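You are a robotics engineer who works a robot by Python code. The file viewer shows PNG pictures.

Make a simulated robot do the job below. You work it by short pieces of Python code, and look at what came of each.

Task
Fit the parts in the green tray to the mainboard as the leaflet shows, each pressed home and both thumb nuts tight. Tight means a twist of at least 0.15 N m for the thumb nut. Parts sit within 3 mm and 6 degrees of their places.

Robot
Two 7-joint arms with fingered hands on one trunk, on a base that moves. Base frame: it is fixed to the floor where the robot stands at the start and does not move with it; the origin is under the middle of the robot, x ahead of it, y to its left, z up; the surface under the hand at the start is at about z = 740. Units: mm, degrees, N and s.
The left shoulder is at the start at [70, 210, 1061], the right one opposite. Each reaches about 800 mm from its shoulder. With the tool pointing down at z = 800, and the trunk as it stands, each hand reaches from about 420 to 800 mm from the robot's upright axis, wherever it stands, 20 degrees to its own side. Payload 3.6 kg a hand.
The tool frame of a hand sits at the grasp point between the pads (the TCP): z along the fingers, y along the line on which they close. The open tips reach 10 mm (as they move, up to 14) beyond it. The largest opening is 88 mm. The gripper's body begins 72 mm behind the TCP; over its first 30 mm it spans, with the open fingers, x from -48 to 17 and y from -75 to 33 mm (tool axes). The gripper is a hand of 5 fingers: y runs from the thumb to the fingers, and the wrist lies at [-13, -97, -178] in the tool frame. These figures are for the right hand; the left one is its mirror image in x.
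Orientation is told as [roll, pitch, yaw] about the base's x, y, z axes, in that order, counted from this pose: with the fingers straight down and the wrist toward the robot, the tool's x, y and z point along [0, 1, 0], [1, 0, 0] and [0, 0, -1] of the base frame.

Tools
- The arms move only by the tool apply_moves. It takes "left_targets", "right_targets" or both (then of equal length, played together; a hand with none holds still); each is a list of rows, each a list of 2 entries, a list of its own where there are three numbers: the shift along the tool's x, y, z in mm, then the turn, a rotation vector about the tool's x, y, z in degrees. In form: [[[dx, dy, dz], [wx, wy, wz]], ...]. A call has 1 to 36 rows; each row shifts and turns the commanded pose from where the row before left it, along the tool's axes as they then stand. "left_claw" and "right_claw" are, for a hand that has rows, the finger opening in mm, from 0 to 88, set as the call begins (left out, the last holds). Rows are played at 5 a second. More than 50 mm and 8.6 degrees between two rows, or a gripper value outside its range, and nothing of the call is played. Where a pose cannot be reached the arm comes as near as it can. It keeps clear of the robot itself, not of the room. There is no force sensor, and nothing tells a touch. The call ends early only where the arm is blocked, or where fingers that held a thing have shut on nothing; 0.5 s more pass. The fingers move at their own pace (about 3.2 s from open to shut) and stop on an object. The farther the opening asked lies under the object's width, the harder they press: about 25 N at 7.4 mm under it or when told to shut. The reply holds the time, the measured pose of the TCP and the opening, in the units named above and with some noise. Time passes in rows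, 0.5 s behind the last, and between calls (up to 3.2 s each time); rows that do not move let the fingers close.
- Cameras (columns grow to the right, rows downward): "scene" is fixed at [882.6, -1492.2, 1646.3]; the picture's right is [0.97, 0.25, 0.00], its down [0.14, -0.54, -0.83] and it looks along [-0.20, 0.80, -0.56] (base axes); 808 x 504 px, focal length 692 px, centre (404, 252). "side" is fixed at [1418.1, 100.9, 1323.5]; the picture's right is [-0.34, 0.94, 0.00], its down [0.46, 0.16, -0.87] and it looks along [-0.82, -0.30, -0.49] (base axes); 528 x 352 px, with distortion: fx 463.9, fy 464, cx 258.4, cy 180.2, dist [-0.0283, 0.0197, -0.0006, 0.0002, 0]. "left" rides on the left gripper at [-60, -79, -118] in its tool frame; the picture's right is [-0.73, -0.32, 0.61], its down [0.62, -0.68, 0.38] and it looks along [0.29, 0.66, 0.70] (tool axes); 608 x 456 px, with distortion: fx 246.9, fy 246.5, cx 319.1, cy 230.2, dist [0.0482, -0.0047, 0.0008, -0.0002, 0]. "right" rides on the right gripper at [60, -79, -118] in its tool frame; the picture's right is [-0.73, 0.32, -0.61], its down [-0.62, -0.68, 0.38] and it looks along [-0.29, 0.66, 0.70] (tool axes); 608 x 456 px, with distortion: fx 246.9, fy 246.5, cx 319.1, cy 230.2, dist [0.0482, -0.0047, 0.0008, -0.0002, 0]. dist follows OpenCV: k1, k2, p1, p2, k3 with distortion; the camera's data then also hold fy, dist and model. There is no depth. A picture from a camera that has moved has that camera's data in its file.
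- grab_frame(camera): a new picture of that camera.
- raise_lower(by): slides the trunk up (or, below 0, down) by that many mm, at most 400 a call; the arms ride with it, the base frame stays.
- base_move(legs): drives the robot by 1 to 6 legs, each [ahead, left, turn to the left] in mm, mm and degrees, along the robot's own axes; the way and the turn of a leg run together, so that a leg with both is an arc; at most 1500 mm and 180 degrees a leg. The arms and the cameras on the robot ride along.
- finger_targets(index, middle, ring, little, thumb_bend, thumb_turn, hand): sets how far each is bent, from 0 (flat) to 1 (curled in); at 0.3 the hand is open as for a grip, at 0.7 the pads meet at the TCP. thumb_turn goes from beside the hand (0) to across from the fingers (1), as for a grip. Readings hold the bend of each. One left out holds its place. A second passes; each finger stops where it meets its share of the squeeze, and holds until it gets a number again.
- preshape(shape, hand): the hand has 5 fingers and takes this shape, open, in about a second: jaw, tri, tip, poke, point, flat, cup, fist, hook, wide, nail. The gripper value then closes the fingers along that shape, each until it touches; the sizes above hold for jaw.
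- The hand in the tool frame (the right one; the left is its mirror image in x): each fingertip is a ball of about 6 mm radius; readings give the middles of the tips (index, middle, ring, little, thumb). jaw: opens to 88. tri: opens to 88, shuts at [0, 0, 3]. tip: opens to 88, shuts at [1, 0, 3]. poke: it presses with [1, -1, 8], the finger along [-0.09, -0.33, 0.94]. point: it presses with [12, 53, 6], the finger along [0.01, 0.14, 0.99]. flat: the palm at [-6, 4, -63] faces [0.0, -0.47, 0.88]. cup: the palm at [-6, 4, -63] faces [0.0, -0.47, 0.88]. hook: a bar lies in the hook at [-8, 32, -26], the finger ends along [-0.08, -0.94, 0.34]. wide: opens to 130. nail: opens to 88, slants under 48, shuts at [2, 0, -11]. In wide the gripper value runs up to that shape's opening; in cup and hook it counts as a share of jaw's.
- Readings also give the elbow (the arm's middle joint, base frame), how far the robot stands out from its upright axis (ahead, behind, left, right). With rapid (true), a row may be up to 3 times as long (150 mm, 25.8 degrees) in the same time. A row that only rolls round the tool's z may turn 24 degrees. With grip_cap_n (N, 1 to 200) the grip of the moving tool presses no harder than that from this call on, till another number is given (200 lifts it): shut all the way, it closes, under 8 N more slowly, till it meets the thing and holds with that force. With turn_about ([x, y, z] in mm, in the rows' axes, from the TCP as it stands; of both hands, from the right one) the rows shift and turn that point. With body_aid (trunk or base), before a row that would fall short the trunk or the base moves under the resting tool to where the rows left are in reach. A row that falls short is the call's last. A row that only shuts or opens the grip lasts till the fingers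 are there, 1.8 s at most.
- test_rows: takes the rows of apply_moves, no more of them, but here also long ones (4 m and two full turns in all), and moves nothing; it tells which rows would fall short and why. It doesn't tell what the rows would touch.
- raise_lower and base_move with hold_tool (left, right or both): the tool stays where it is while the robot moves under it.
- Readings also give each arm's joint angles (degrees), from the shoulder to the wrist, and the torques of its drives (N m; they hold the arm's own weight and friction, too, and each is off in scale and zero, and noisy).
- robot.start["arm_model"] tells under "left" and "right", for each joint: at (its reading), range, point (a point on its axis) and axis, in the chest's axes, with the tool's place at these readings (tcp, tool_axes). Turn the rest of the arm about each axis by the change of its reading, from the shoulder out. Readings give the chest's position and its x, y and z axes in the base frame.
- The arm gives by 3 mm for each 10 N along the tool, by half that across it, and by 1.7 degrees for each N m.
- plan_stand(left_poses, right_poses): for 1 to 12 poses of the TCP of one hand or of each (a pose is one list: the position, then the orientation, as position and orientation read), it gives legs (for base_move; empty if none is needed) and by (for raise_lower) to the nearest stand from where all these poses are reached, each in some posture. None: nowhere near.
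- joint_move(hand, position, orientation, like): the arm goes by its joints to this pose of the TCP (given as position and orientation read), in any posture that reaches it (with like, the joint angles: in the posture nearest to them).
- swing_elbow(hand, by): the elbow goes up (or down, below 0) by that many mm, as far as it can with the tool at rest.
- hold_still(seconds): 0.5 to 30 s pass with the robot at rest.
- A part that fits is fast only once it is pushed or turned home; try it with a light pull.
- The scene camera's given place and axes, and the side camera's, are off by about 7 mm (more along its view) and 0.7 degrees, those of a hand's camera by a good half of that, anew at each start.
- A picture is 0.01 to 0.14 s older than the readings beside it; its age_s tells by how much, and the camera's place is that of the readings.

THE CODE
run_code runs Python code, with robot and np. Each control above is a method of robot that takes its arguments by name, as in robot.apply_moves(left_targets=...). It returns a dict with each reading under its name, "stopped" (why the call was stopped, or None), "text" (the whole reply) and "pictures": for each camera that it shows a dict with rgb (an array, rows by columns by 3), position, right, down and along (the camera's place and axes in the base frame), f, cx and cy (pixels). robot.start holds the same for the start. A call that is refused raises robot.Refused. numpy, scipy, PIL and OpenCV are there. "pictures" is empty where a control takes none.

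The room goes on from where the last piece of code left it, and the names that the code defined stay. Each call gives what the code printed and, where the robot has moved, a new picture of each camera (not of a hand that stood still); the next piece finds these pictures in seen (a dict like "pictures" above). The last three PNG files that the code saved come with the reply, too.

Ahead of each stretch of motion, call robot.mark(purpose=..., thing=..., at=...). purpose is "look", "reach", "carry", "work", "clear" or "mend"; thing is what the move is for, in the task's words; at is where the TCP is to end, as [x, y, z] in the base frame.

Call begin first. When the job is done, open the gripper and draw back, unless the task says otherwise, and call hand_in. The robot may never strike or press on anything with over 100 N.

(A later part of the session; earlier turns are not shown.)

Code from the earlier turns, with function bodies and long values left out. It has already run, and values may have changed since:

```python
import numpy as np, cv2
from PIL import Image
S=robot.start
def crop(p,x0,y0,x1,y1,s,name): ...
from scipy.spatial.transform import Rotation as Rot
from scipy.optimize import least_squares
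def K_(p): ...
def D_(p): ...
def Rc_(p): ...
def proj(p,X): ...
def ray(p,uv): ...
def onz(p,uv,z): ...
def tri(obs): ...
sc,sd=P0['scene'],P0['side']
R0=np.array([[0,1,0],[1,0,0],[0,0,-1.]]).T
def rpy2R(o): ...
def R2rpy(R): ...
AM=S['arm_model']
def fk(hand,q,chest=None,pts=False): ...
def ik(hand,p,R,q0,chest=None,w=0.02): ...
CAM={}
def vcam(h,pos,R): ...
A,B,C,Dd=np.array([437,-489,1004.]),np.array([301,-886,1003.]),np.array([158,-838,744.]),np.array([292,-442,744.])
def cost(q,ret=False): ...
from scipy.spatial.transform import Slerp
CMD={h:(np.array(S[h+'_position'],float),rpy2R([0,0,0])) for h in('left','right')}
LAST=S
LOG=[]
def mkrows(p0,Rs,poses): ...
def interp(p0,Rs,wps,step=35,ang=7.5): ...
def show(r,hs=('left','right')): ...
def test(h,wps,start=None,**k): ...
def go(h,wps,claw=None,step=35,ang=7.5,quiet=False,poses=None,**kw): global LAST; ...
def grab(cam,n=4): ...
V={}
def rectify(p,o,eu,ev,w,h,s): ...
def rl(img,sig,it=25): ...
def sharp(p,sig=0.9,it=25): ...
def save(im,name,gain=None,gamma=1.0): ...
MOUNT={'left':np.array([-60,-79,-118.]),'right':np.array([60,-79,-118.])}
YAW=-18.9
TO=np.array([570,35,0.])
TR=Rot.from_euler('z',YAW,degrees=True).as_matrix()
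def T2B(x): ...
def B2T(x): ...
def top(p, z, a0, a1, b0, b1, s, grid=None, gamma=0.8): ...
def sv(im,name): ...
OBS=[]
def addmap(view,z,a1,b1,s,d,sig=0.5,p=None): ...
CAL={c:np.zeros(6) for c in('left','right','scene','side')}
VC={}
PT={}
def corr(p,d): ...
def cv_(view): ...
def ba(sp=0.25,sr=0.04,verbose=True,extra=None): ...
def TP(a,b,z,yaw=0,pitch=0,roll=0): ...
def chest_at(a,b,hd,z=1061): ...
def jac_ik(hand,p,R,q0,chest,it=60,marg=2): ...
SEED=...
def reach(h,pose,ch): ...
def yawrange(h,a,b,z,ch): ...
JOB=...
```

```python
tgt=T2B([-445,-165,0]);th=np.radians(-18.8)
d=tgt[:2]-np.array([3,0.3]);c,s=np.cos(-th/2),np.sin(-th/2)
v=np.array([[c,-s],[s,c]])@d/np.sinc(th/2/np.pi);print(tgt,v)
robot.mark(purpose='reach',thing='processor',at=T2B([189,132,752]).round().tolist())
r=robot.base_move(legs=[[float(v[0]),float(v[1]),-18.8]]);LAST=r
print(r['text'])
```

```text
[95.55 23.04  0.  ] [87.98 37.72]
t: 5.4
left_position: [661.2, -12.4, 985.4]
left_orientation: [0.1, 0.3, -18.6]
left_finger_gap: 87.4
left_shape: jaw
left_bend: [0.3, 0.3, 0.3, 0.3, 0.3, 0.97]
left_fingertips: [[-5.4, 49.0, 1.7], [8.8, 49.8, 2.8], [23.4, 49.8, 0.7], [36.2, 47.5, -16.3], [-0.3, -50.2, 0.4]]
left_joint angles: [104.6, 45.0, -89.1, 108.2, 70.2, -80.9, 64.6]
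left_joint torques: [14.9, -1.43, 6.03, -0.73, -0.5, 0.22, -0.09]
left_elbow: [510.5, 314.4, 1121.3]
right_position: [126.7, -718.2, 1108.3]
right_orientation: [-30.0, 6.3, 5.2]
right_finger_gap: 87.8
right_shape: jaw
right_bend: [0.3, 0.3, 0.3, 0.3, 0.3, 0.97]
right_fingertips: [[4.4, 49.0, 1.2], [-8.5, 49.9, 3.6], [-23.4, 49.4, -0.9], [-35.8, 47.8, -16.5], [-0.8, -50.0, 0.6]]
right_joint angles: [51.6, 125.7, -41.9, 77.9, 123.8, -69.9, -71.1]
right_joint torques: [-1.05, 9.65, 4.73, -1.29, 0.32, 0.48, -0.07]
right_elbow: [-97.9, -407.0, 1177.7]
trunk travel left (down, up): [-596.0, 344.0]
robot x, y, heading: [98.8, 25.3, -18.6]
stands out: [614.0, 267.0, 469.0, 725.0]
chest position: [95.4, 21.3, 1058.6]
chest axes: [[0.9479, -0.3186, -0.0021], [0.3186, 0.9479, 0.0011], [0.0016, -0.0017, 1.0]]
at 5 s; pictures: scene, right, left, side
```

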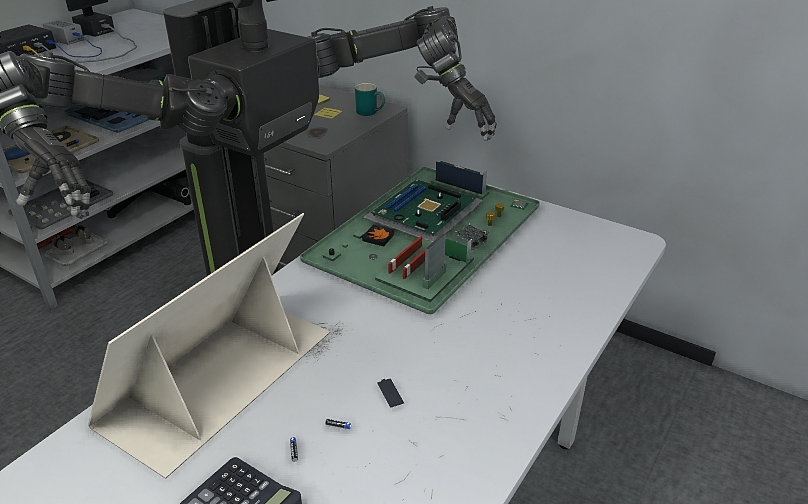

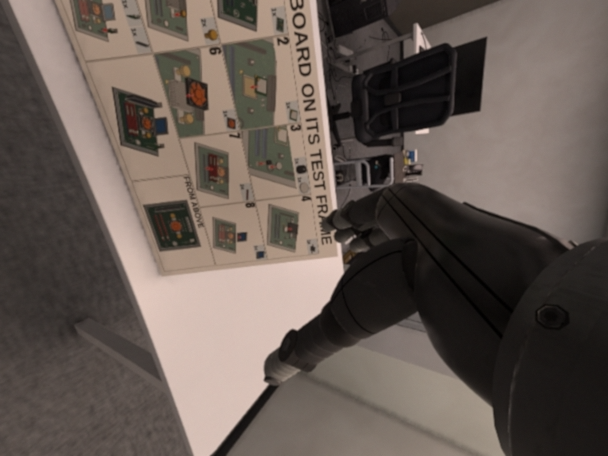

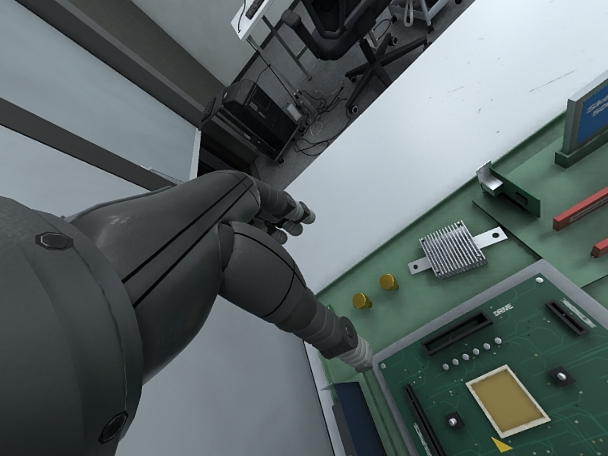

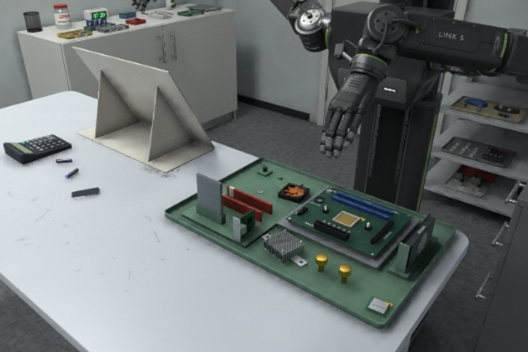

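```python
PAIRS={'left':[],'right':[]}
def logpair(h,p,r):
    R=rpy2R(r[h+'_orientation']);m=R.T@(p['position']-np.array(r[h+'_position']));M=Rc_(p)@R
    PAIRS[h].append((m,M));return m,np.degrees(Rot.from_matrix(M.T@CAM[h][1]).as_rotvec())
def snap(h,name,n=4):
    p=grab(h,n);p['rd']={k:v for k,v in LAST.items() if k not in('pictures','text')};V[name]=p
    if h in PAIRS:
        p['cmd']=CMD[h];m=logpair(h,p,LAST);p['m']=m
        if h=='right': p['raw']=p['rgbf'];p.update(sharp(p,0.9,20))
    return p
for h in('left','right'): CMD[h]=(np.array(LAST[h+'_position'],float),rpy2R(LAST[h+'_orientation']))
print(snap('left','left1')['m'],snap('right','leaf2')['m'])
def go2(wl,wr,cl=None,cr=None,step=35,ang=7.5,**kw):
    global LAST
    pl=interp(*CMD['left'],wl,step,ang);pr=interp(*CMD['right'],wr,step,ang);n=max(len(pl),len(pr))
    def res(h,ps):
        ps=[CMD[h]]+ps;t=np.linspace(0,1,len(ps));tt=np.linspace(0,1,n+1)[1:]
        Pp=np.array([p for p,_ in ps]);sl=Slerp(t,Rot.from_matrix([R for _,R in ps]))
        return [(np.array([np.interp(x,t,Pp[:,k]) for k in range(3)]),sl(x).as_matrix()) for x in tt]
    pl,pr=res('left',pl),res('right',pr);assert n<=36
    a=dict(left_targets=mkrows(*CMD['left'],pl),right_targets=mkrows(*CMD['right'],pr))
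    if cl is not None:a['left_claw']=cl
    if cr is not None:a['right_claw']=cr
    r=robot.apply_moves(**a,**kw);CMD['left']=pl[-1];CMD['right']=pr[-1];LAST=r;LOG.append(('both',dict(CMD),r))
    if r['stopped'] or 'short' in r['text']: print(r['text'])
    show(r);return r
WL=[TP(178,118,870,3)]
WR=[TP(-120,-480,1090,28,3,-12),TP(-60,-310,930,45)]
test('left',WL+[TP(189,132,750,3.7)]);test('right',WR+[TP(-72,-321,760,45)])
print(B2T(CMD['right'][0]),B2T(A),B2T(Dd))
sv(top(cv_('left1'),763,-60,240,-330,100,3.5,20),'a.png')
```

```text
(array([ -60.11,  -78.54, -116.  ]), array([-0.13, -0.06, -0.04])) (array([  58.44,  -78.59, -117.01]), array([-0.05, -0.12,  0.18]))
every row is in reach
left fingertips at the last pose, as now bent (base frame): [[838.0, 81.0, 749.0], [842.0, 94.0, 748.0], [846.0, 107.0, 751.0], [847.0, 120.0, 767.0], [743.0, 111.0, 749.0]]
every row is in reach
right fingertips at the last pose, as now bent (base frame): [[441.0, -221.0, 759.0], [449.0, -233.0, 758.0], [455.0, -246.0, 761.0], [459.0, -258.0, 777.0], [355.0, -269.0, 759.0]]
[-175.43 -856.18 1108.3 ] [  43.9  -538.83 1004.  ] [-108.5  -541.33  744.  ]
at 5 s; pictures: scene, side, a.png
```

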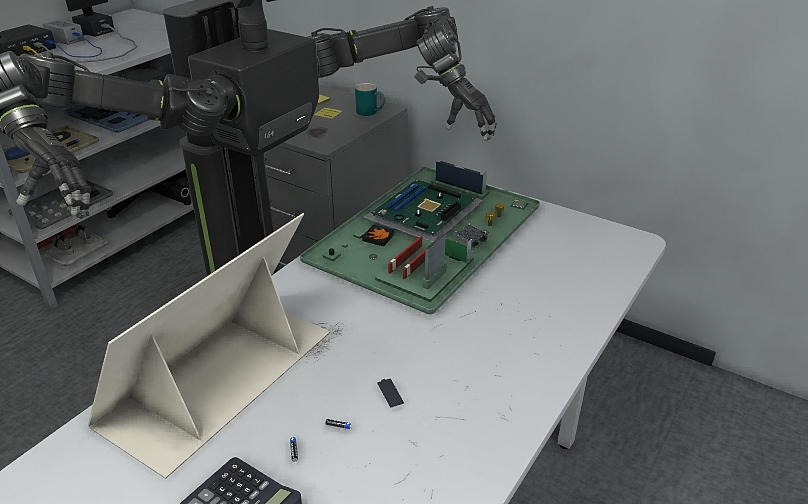

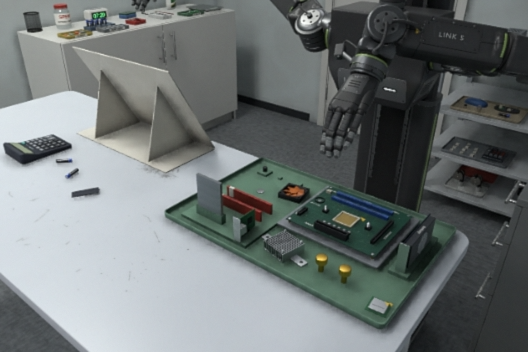

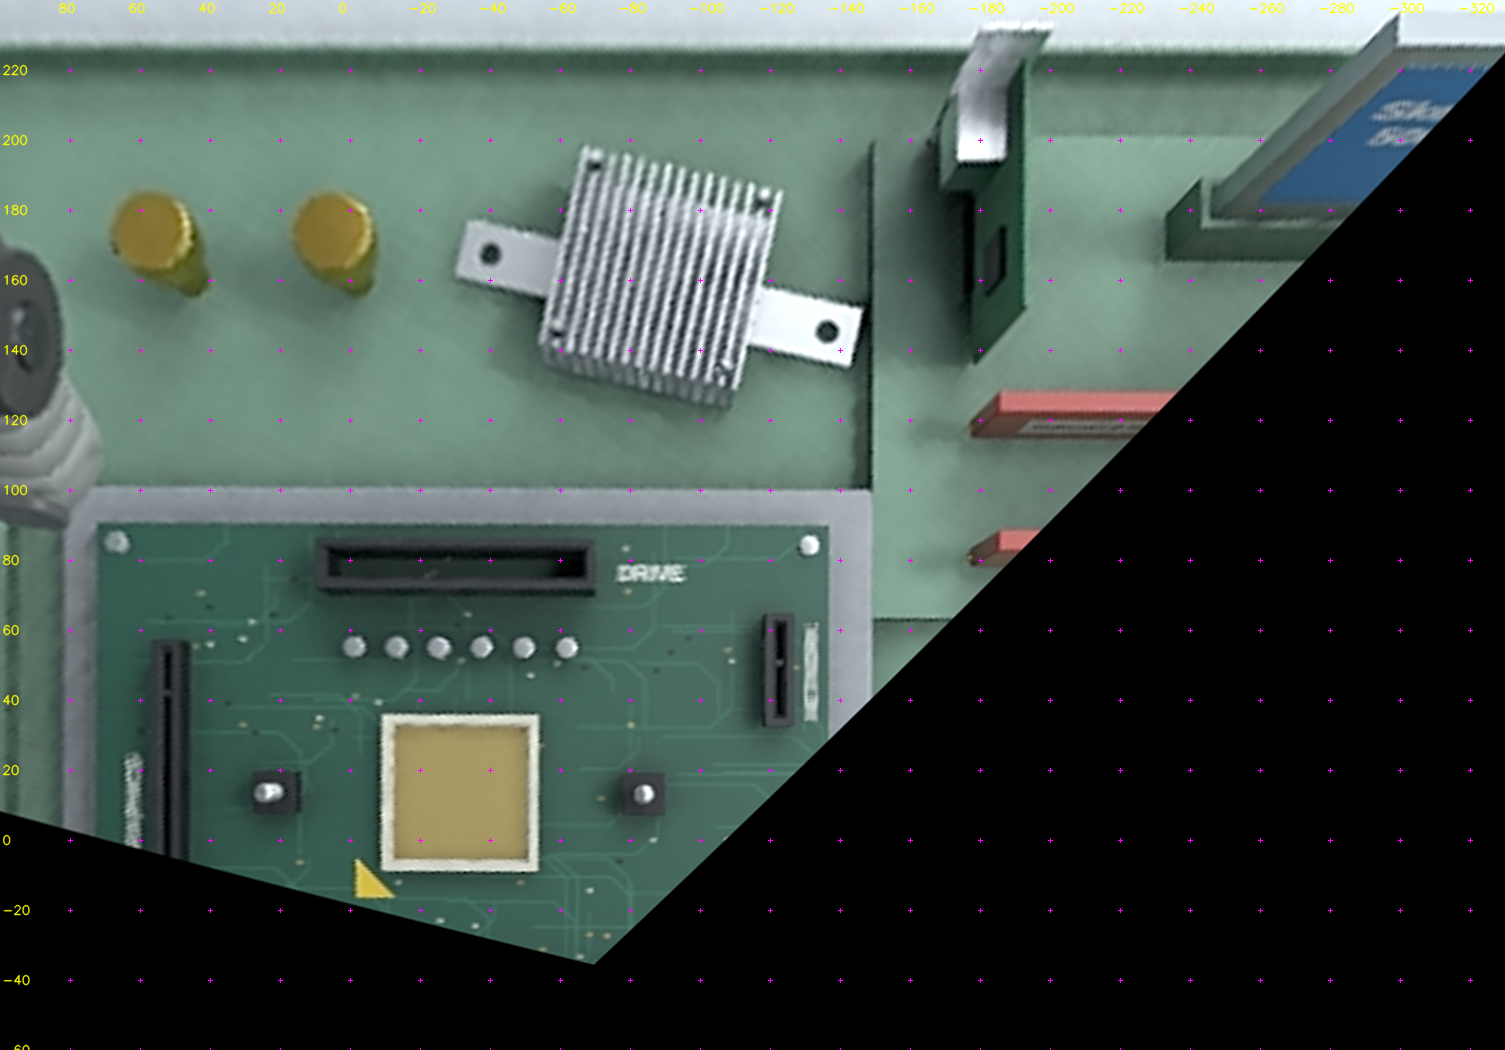

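```python
robot.mark(purpose='reach',thing='processor',at=T2B([189,132,750]).round().tolist())
r=robot.preshape(shape='nail',hand='left');LAST=r;show(r,('left',))
r=go2(WL,WR,cl=48,step=42)
print(snap('left','left2')['m'],snap('right','right1',6)['m'])
```

```text
t 6.3 stopped None
left pos [661.6, -13.2, 986.6] ori [0.1, 0.2, -18.6] gap 88.1 | cmd [661.2 -12.4 985.4] [  0.1   0.3 -18.6]
   q [104.6, 45.1, -89.1, 108.2, 70.1, -80.9, 64.7] tau [14.91, -2.07, 6.04, -0.97, -0.53, 0.35, -0.15]
   tips [[0.2, 49.4, 1.6], [7.8, -3.3, -35.8], [21.7, -6.0, -41.8], [30.5, -7.3, -46.4], [-0.3, -50.2, 0.4]]
t 10.1 stopped None
left pos [777.1, 90.5, 870.2] ori [-0.2, -0.4, -16.1] gap 48.5 | cmd [776.6  89.  870. ] [  0.    0.  -15.9]
   q [97.3, 53.3, -102.4, 90.8, 66.6, -55.9, 49.5] tau [14.75, -1.31, 6.18, -0.14, -0.45, 0.47, -0.14]
   tips [[0.6, 29.4, -10.9], [7.2, -3.5, -39.1], [21.0, -6.0, -45.5], [29.9, -6.4, -52.0], [0.4, -31.0, -11.4]]
right pos [412.1, -238.6, 931.5] ori [-0.1, 0.1, 26.2] gap 87.8 | cmd [ 412.8 -238.9  930. ] [ 0.   0.  26.1]
   q [-19.4, 134.6, 21.0, 140.2, 93.8, -21.8, 31.8] tau [6.67, 5.06, 3.4, -2.25, -0.05, 0.54, -0.07]
   tips [[4.4, 49.0, 1.2], [-8.5, 49.9, 3.6], [-23.4, 49.4, -0.9], [-35.8, 47.8, -16.5], [-0.8, -50.0, 0.6]]
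(array([ -60.75,  -80.23, -116.55]), array([-0.1 , -0.05, -0.09])) (array([  58.73,  -78.98, -118.67]), array([ 0.07, -0.16,  0.03]))
at 10 s; pictures: scene, right, left, side
```

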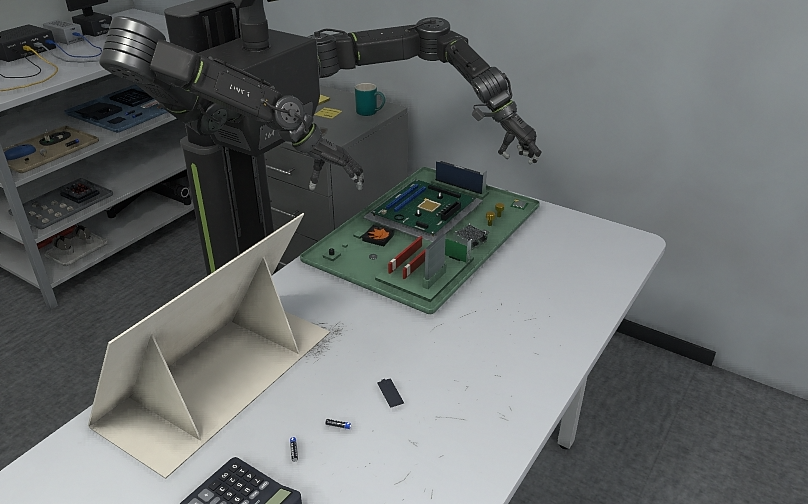

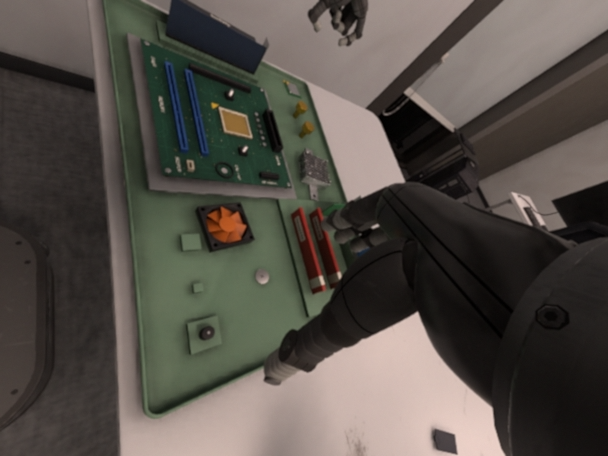

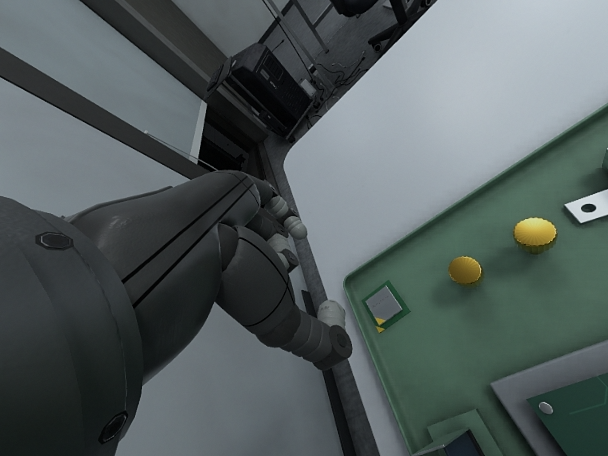

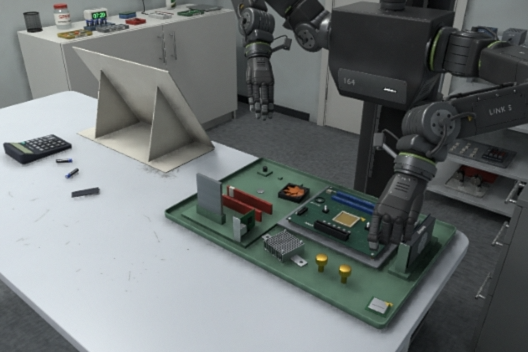

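```python
MR=Rot.from_matrix([M for _,M in PAIRS['left']]+[CAM['left'][1]]+[np.diag([-1,1,1])@M@np.diag([-1,1,1]) for _,M in PAIRS['right']]+[np.diag([-1,1,1])@CAM['right'][1]@np.diag([-1,1,1])]).mean().as_matrix()
MROT={'left':MR,'right':np.diag([-1,1,1])@MR@np.diag([-1,1,1])};print(MR*1000)
def fuse(p):
    h=p['cam']
    if 'rep' not in p: p['rep']=(p['position'].copy(),Rc_(p))
    Rr=rpy2R(p['rd'][h+'_orientation']);Rcam=p['rep'][1].T@MROT[h]
    R=Rot.from_matrix([Rr,Rcam]).mean().as_matrix()
    pr=np.array(p['rd'][h+'_position']);pc=p['rep'][0]-R@MOUNT[h]
    pos=0.65*pr+0.35*pc;p['est']=dict(read=(pr,Rr),cam=(pc,Rcam))
    p['tool']=(pos,R);p['position']=pos+R@MOUNT[h];p['right'],p['down'],p['along']=MROT[h]@R.T
for v in('left0','right0'):
    V[v]['rd']=S;V[v]['cmd']=(np.array(S[V[v]['cam']+'_position']),rpy2R([0,0,0]))
V['right0']['raw']=V['right0']['rgbf'];V['right0'].update(sharp(V['right0'],0.9,20))
for v in('left0','right0','left1','left2','right1'): fuse(V[v])
def snap(h,name,n=4):
    p=grab(h,n);p['rd']={k:v for k,v in LAST.items() if k not in('pictures','text')};V[name]=p
    if h in PAIRS:
        p['cmd']=CMD[h];p['m']=logpair(h,p,LAST);fuse(p)
    if h=='right': p['raw']=p['rgbf'];p.update(sharp(p,0.9,20))
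    if h=='side': p['raw']=p['rgbf'];p.update(sharp(p,0.7,12))
    return p
sv(top(cv_('left2'),747,50,250,-80,170,5.5,10),'a.png')
sv(top(cv_('right1'),763,-130,230,-380,170,2.8,20),'b.png')
crop(V['left2'],250,180,420,380,6,'c.png')
```

```text
[[-726.37 -321.61  607.42]
 [ 622.92 -681.53  384.04]
 [ 290.47  657.33  695.38]]
at 10 s; pictures: a.png, b.png, c.png
```

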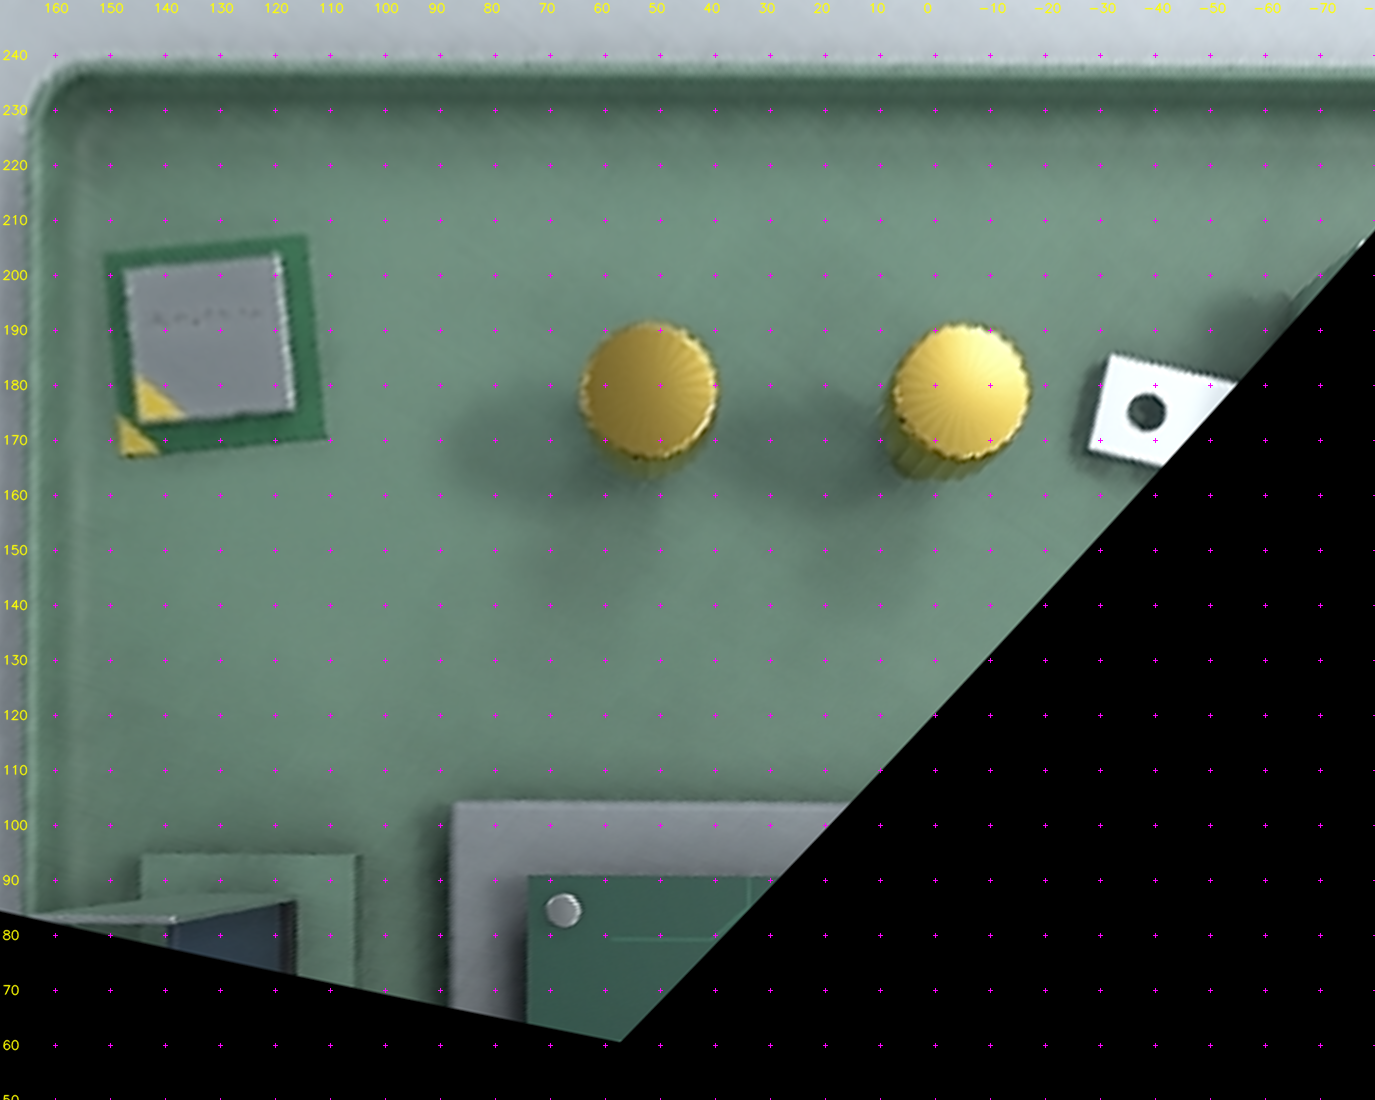

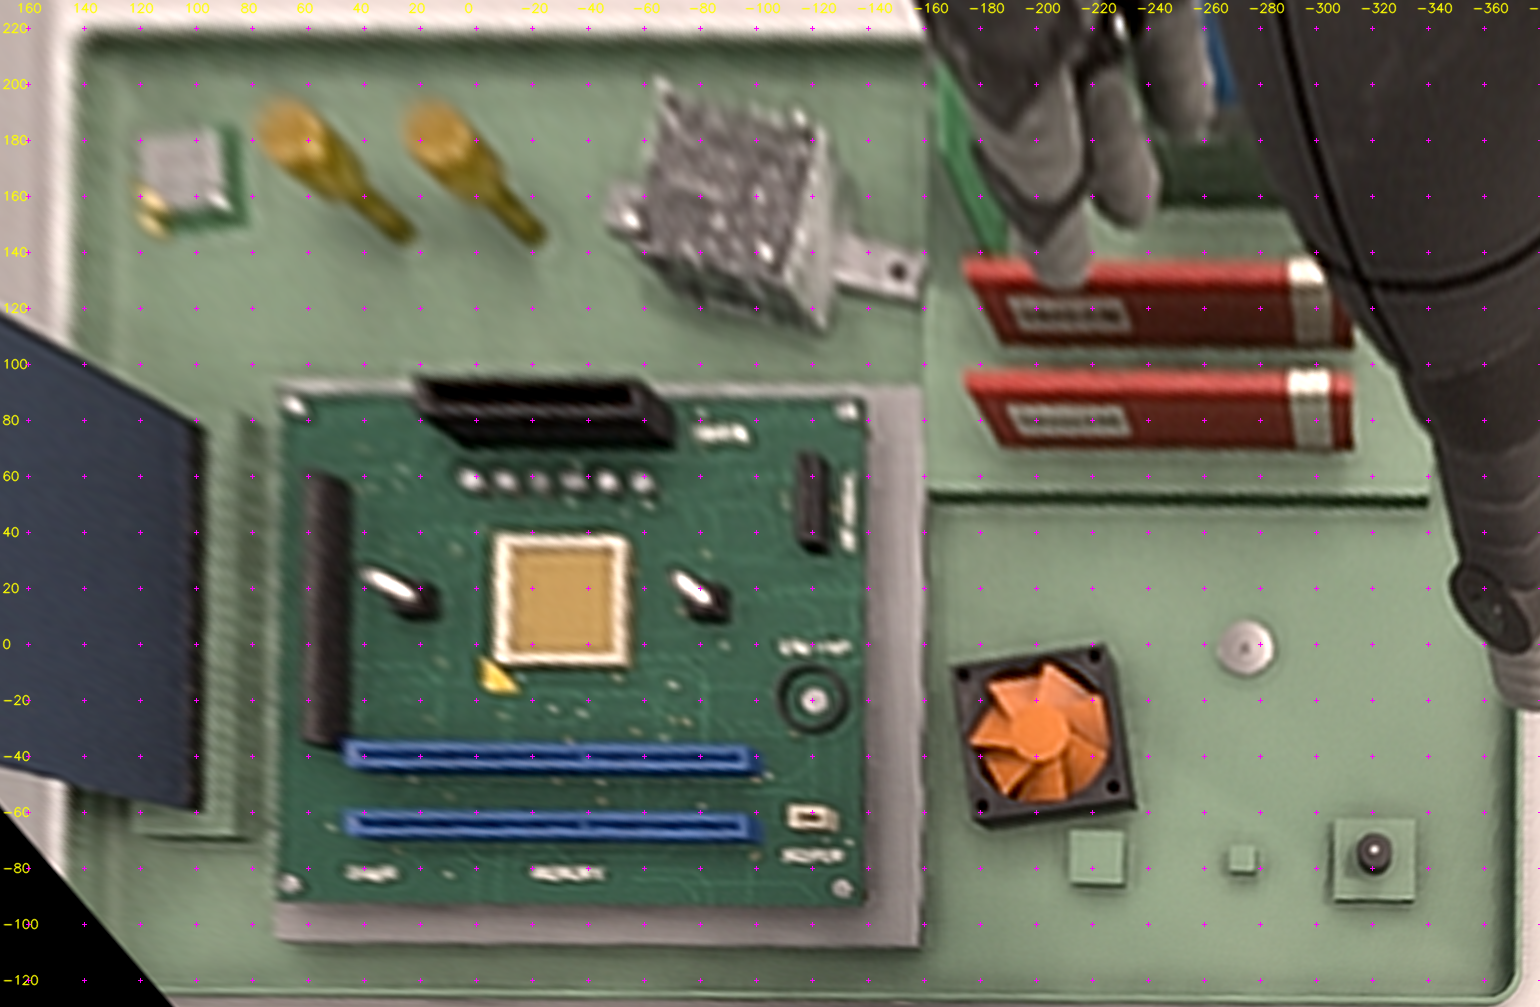

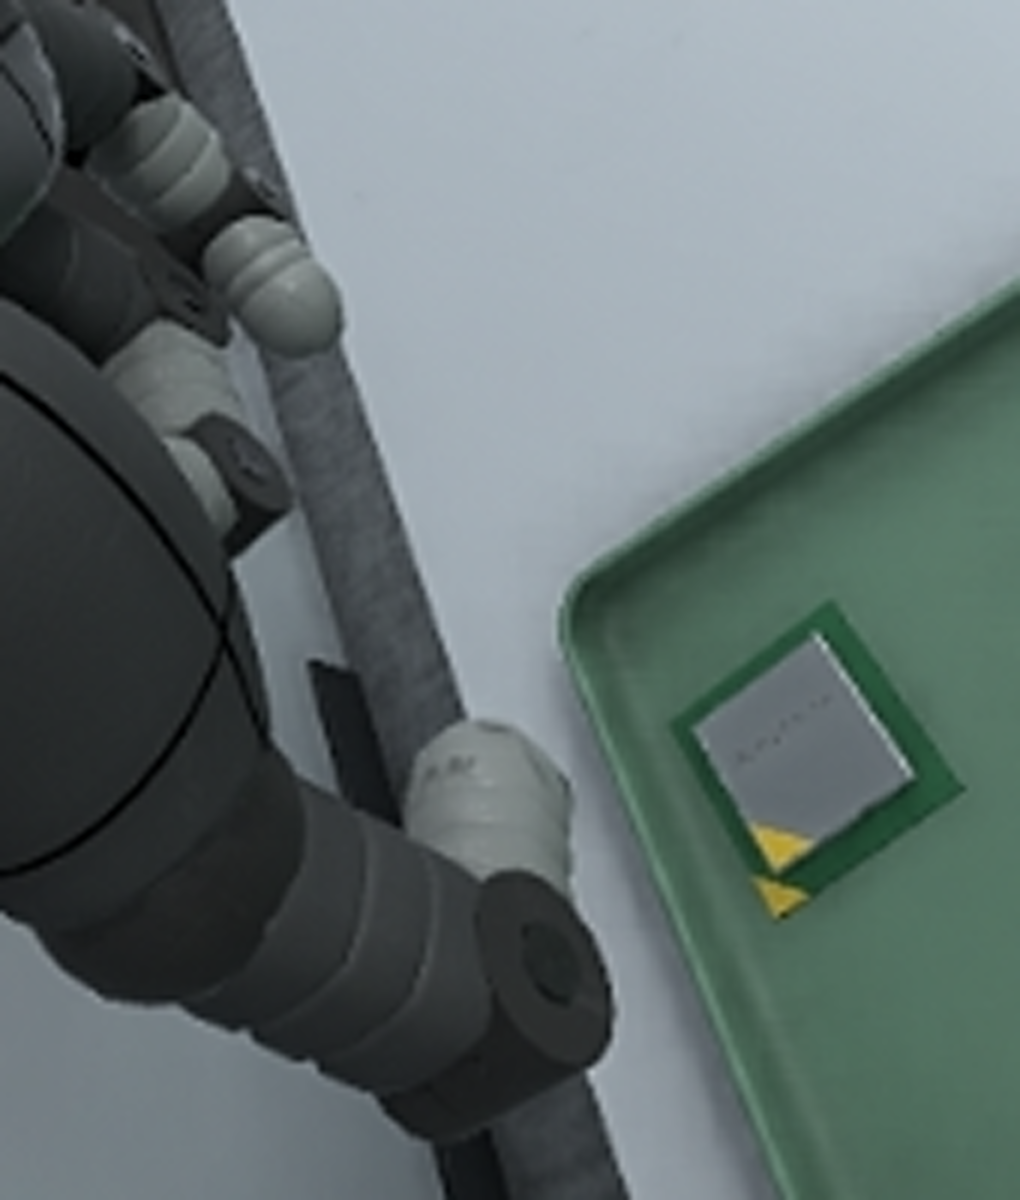

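```python
p=dict(V['left1']);p['position']=p['rep'][0];p['right'],p['down'],p['along']=p['rep'][1]
addmap('left1',763,240,100,3.5,dict(nut1=(151,232),nut2=(333,232),hsL=(491,253),hsR=(827,331),sFL=(116,542),sFR=(809,545),kFL=(381,714),kFR=(540,715),kNL=(381,870),kNR=(539,871),c1=(353,646),c6=(567,648),tri=(368,884)),p=corr(p,CAL['left']))
addmap('left2',747,250,170,5.5,dict(cpu=(210,338),nut1=(649,390),nut2=(961,391),hsL=(1147,412),sFL=(562,910)),p=cv_('left2'))
addmap('right1',763,230,170,2.8,dict(cpu=(184,170),nut1=(291,133),nut2=(436,134),hsR=(898,271),sFL=(294,405),sFR=(847,411),sNL=(290,882),sNR=(842,888),kFL=(490,531),kFR=(625,534),c1=(470,478),c6=(642,482),hold=(814,700),tri=(495,680),coin=(1245,647),buz=(1374,850)),p=cv_('right1'))
OBS[:]=[(v,n,uv,0.3) for v,n,uv,s in OBS]
ba(sp=0.55,sr=0.07)
def toolpose(v):
    p=corr(V[v],np.zeros(6));c=cv_(v);h=p['cam']
    base=corr(dict(position=MOUNT[h],right=MROT[h][0],down=MROT[h][1],along=MROT[h][2]),CAL[h])
    R=Rc_(c).T@Rc_(base);return c['position']-R@base['position'],R
def toolcam(h,v=None):
    p=dict(V[v or h+'0']);p['position']=MOUNT[h];p['right'],p['down'],p['along']=MROT[h];return corr(p,CAL[h])
def rvd(Ra,Rb): return np.degrees(Rot.from_matrix(Ra@Rb.T).as_rotvec())
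def cmpv(v):
    p,R=toolpose(v);e=V[v]['est']
    print(v,'tool(T)',B2T(p),'read',(e['read'][0]-p)@TR,rvd(e['read'][1],R)@TR,'cam',(e['cam'][0]-p)@TR,rvd(e['cam'][1],R)@TR,'cmd',(V[v]['cmd'][0]-p)@TR,rvd(V[v]['cmd'][1],R)@TR)
for v in('left0','left1','left2','right0','right1'):cmpv(v)
def zoom(p,cx,cy,half,s,pts=(),lines=(),circ=(),gamma=0.75):
    hx,hy=(half,half) if np.isscalar(half) else half
    u,v=np.meshgrid(np.arange(int(2*hx*s))/s+cx-hx,np.arange(int(2*hy*s))/s+cy-hy)
    im=cv2.remap(p.get('rgbf',p['rgb']).astype(np.float32),u.astype(np.float32),v.astype(np.float32),cv2.INTER_CUBIC).clip(0,255)
    im=(255*(im/max(np.percentile(im,99.8),1)).clip(0,1)**gamma).astype(np.uint8).copy()
    f=lambda X:((proj(p,X)-[cx-hx,cy-hy])*s*16).round().astype(np.int32)
    for X in pts: cv2.circle(im,tuple(map(int,f(X)[0])),32,(255,0,255),-1,cv2.LINE_AA,4)
    cols=[(255,0,255),(0,255,255),(255,255,0),(255,80,0)]
    for L_ in lines:
        k=0
        if isinstance(L_,tuple): L_,k=L_
        cv2.polylines(im,[f(L_)],False,cols[k],1,cv2.LINE_AA,4)
    for X,rad in circ:
        d=np.array(X)-p['position'];d/=np.linalg.norm(d);e1=np.cross(d,[0.3,0.2,1]);e1/=np.linalg.norm(e1);e2=np.cross(d,e1);t=np.linspace(0,2*np.pi,40)
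        cv2.polylines(im,[f(np.array(X)+rad*(np.outer(np.cos(t),e1)+np.outer(np.sin(t),e2)))],True,(255,0,0),1,cv2.LINE_AA,4)
    return im
tp=lambda v:[(np.array(t),6) for t in V[v]['rd'][V[v]['cam']+'_fingertips']]
sv(np.hstack([zoom(toolcam('left','left2'),320,275,(45,100),5,circ=tp('left2')),zoom(toolcam('left','left1'),330,285,(55,100),5,circ=tp('left1')),zoom(toolcam('right','right1'),315,295,(60,100),5,circ=tp('right1'))]),'a.png')
```

```text
left0 14 rms 0.15 [] [ 0.16  0.16 -0.24 -0.01  0.03  0.02]
left1 13 rms 0.19 [] [-0.03 -0.23  0.27  0.03 -0.   -0.  ]
left2 5 rms 0.11 [] [-0.04  0.13 -0.06 -0.02 -0.02 -0.  ]
right0 14 rms 0.21 [] [-0.06 -0.14 -0.1  -0.03 -0.02  0.01]
right1 16 rms 0.22 [] [ 0.05  0.04  0.07  0.02  0.03 -0.01]
scene0 13 rms 0.3 [('cpu', array([-1.1, -0.1]))] 
side0 17 rms 0.13 [] 
left [ 1.95  1.31 -0.65 -0.14  0.05  0.35] +- [1.84 1.68 1.71 0.15 0.17 0.16]
right [-0.22 -2.04 -0.55 -0.2   0.27  0.09] +- [1.54 1.68 1.59 0.16 0.15 0.14]
scene [-0.01 -2.02 -0.75  0.    0.21 -0.09] +- [4.08 4.27 4.78 0.15 0.15 0.18]
side [-0.06  1.71 -2.82 -0.14  0.18 -0.18] +- [3.17 3.45 3.74 0.19 0.15 0.19]
{'buz': [-73.6, -320.4, 760.0], 'c1': [55.3, -1.6, 767.3], 'c6': [54.8, -61.8, 767.1], 'coin': [9.1, -271.0, 743.0], 'cpu': [188.8, 132.7, 745.6], 'hold': [-19.9, -118.9, 761.9], 'hsL': [175.2, -38.1, 745.5], 'hsR': [151.7, -139.3, 745.4], 'kFL': [36.1, -9.1, 767.0], 'kFR': [36.1, -53.9, 765.5], 'kNL': [-8.0, -8.9, 766.5], 'kNR': [-8.4, -53.5, 766.5], 'nut1': [169.7, 52.7, 774.1], 'nut2': [169.4, 2.7, 774.2], 'sFL': [85.6, 67.4, 762.0], 'sFR': [84.4, -130.7, 761.7], 'sNL': [-86.2, 68.0, 762.7], 'sNR': [-87.9, -129.5, 762.0], 'tri': [-12.5, -4.5, 762.2]}
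left0 tool(T) [-56.64  99.37 985.46] read [ 0.2   0.96 -0.06] [-0.02 -0.07  0.01] cam [ 0.53 -1.16  0.2 ] [0.04 0.01 0.02] cmd [ 0.2   0.96 -0.06] [ 0.02 -0.17  0.01]
left1 tool(T) [102.21 -15.39 984.65] read [-0.57  0.09  0.75] [-0.    0.05 -0.01] cam [-0.09  0.04 -1.2 ] [ 0.02 -0.01  0.04] cmd [-0.57  0.09  0.75] [-0.    0.05 -0.01]
left2 tool(T) [177.4  119.49 869.74] read [0.56 0.1  0.46] [-0.03  0.02 -0.07] cam [-0.64 -0.61 -0.95] [-0.   -0.02  0.03] cmd [ 0.6  -1.49  0.26] [0.15 0.43 0.13]
right0 tool(T) [  16.89 -380.67 1073.23] read [ 0.14  0.28 -0.63] [-0.07 -0.06 -0.04] cam [ 0.07 -0.89  1.07] [ 0.06 -0.01  0.08] cmd [ 0.14  0.28 -0.63] [ 0.06 -0.12 -0.04]
right1 tool(T) [ -60.3  -310.32  931.74] read [-0.46  0.32 -0.24] [ 0.03  0.02 -0.05] cam [ 0.41 -0.55  0.38] [-0.04  0.05  0.04] cmd [ 0.3   0.32 -1.74] [ 0.17  0.02 -0.15]
at 10 s; pictures: a.png
```

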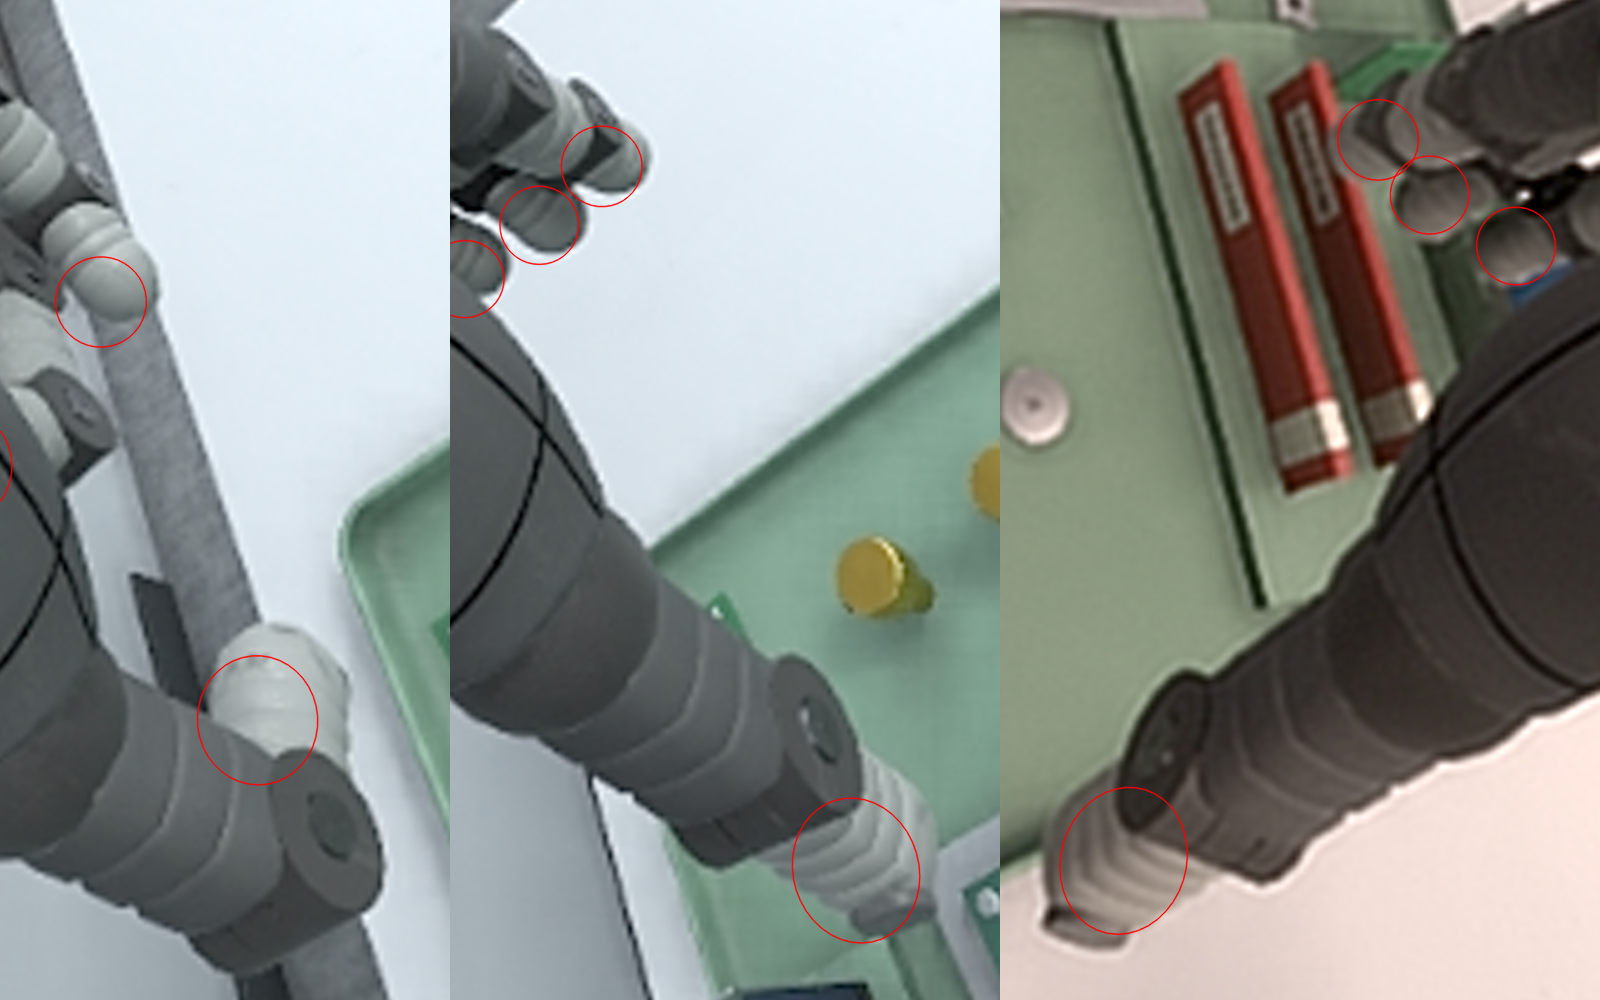

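```python
TIPOBS=[]
def addtip(v,i,uv,sg=1.0): TIPOBS.append((V[v]['cam'],np.array(V[v]['rd'][V[v]['cam']+'_fingertips'][i]),np.array(uv),sg))
addtip('left2',0,(298.3,231.2));addtip('left1',0,(297.4,215.6));addtip('left1',1,(284.6,228.4));addtip('left1',2,(269.8,237));addtip('left2',4,(330,314.5),1.5);addtip('left1',4,(348,355),2)
addtip('right1',0,(329,222.6));addtip('right1',1,(340.6,235.6));addtip('right1',2,(358.2,245));addtip('right1',4,(277.5,367),2)
def extra(X,C):
    out=[]
    cams={}
    for h in('left','right'):
        p=dict(V[h+'0']);p['position']=MOUNT[h];p['right'],p['down'],p['along']=MROT[h];cams[h]=corr(p,C[h])
    for h,t,uv,sg in TIPOBS: out+=list((proj(cams[h],t)[0]-uv)/sg)
    for grp in(['sFL','sFR','sNL','sNR'],['kFL','kFR','kNL','kNR'],['nut1','nut2'],['hsL','hsR'],['c1','c6']):
        z=np.array([X[n][2] for n in grp]);out+=list((z-z.mean())/0.1)
    return np.array(out)
ba(sp=0.55,sr=0.05,extra=extra)
for v in('left0','left1','left2','right0','right1'):cmpv(v)
print(toolcam('left')['position'],toolcam('right')['position'],extra(PT,CAL)[:20])
sv(np.hstack([zoom(toolcam('left','left2'),320,275,(45,100),5,circ=tp('left2')),zoom(toolcam('left','left1'),330,285,(55,100),5,circ=tp('left1')),zoom(toolcam('right','right1'),315,295,(60,100),5,circ=tp('right1'))]),'a.png')
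sv(np.hstack([top(cv_(v),PT['cpu'][2]-3,160,220,100,160,9,10) for v in('left2','left0','side0')]),'b.png')
```

```text
left0 14 rms 0.16 [] [ 0.01  0.19 -0.15 -0.01  0.01  0.02]
left1 13 rms 0.17 [] [-0.59 -0.64  0.43  0.03 -0.03 -0.  ]
left2 5 rms 0.13 [] [-0.01 -0.08 -0.33 -0.01 -0.01 -0.01]
right0 14 rms 0.23 [] [-0.35 -0.24  0.1  -0.01 -0.02  0.  ]
right1 16 rms 0.25 [] [-0.41  0.65 -0.14 -0.01  0.   -0.  ]
scene0 13 rms 0.3 [('cpu', array([-1.2, -0.1]))] 
side0 17 rms 0.15 [] 
left [ 4.62  3.17 -0.19 -0.17  0.17  0.13] +- [0.82 0.54 1.04 0.14 0.15 0.12]
right [-0.09 -2.57 -0.29 -0.33  0.24 -0.23] +- [0.57 0.65 1.01 0.13 0.11 0.1 ]
scene [ 1.05 -3.67  4.73 -0.09  0.11 -0.12] +- [3.97 4.14 4.35 0.14 0.14 0.14]
side [ 2.86  1.8   1.11 -0.14  0.01 -0.1 ] +- [2.52 2.77 2.85 0.14 0.14 0.15]
{'buz': [-74.0, -321.8, 759.4], 'c1': [53.7, -3.3, 765.8], 'c6': [53.4, -63.4, 765.8], 'coin': [8.5, -272.4, 742.4], 'cpu': [186.5, 130.6, 743.8], 'hold': [-21.0, -120.4, 760.8], 'hsL': [173.2, -39.6, 744.4], 'hsR': [150.3, -140.6, 744.4], 'kFL': [34.6, -10.8, 765.0], 'kFR': [34.6, -55.7, 765.0], 'kNL': [-9.4, -10.8, 765.0], 'kNR': [-9.6, -55.3, 765.0], 'nut1': [167.5, 51.0, 772.6], 'nut2': [167.4, 1.2, 772.6], 'sFL': [83.8, 65.4, 760.6], 'sFR': [83.1, -132.1, 760.6], 'sNL': [-87.7, 65.8, 760.6], 'sNR': [-88.7, -130.9, 760.6], 'tri': [-13.9, -6.4, 760.7]}
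left0 tool(T) [-56.59  99.57 985.5 ] read [ 0.15  0.76 -0.1 ] [-0.03 -0.06  0.  ] cam [ 0.48 -1.36  0.16] [0.03 0.02 0.01] cmd [ 0.15  0.76 -0.1 ] [ 0.   -0.16  0.  ]
left1 tool(T) [102.81 -15.16 985.08] read [-1.17 -0.15  0.32] [-0.02  0.07 -0.02] cam [-0.68 -0.19 -1.63] [0.   0.01 0.03] cmd [-1.17 -0.15  0.32] [-0.02  0.07 -0.02]
left2 tool(T) [177.37 119.22 869.97] read [0.58 0.37 0.23] [-0.02  0.02 -0.07] cam [-0.62 -0.34 -1.19] [ 0.02 -0.02  0.03] cmd [ 0.63 -1.22  0.03] [0.16 0.43 0.13]
right0 tool(T) [  16.96 -380.4  1072.97] read [ 0.08  0.01 -0.37] [-0.07 -0.04 -0.06] cam [ 0.   -1.16  1.32] [0.06 0.01 0.06] cmd [ 0.08  0.01 -0.37] [ 0.06 -0.11 -0.06]
right1 tool(T) [ -60.87 -310.86  931.33] read [0.11 0.86 0.17] [ 0.05 -0.02 -0.04] cam [ 0.98 -0.01  0.8 ] [-0.02  0.02  0.05] cmd [ 0.87  0.86 -1.33] [ 0.19 -0.02 -0.14]
[ -61.43  -82.77 -114.11] [  61.76  -77.46 -119.13] [-7.81  1.1   3.77 -0.11  4.12 -1.08  4.    1.07 -6.54  0.45  0.73  0.03
  1.54  0.51  0.19 -1.42 -0.16 -0.54  0.67  0.07]
at 10 s; pictures: a.png, b.png
```

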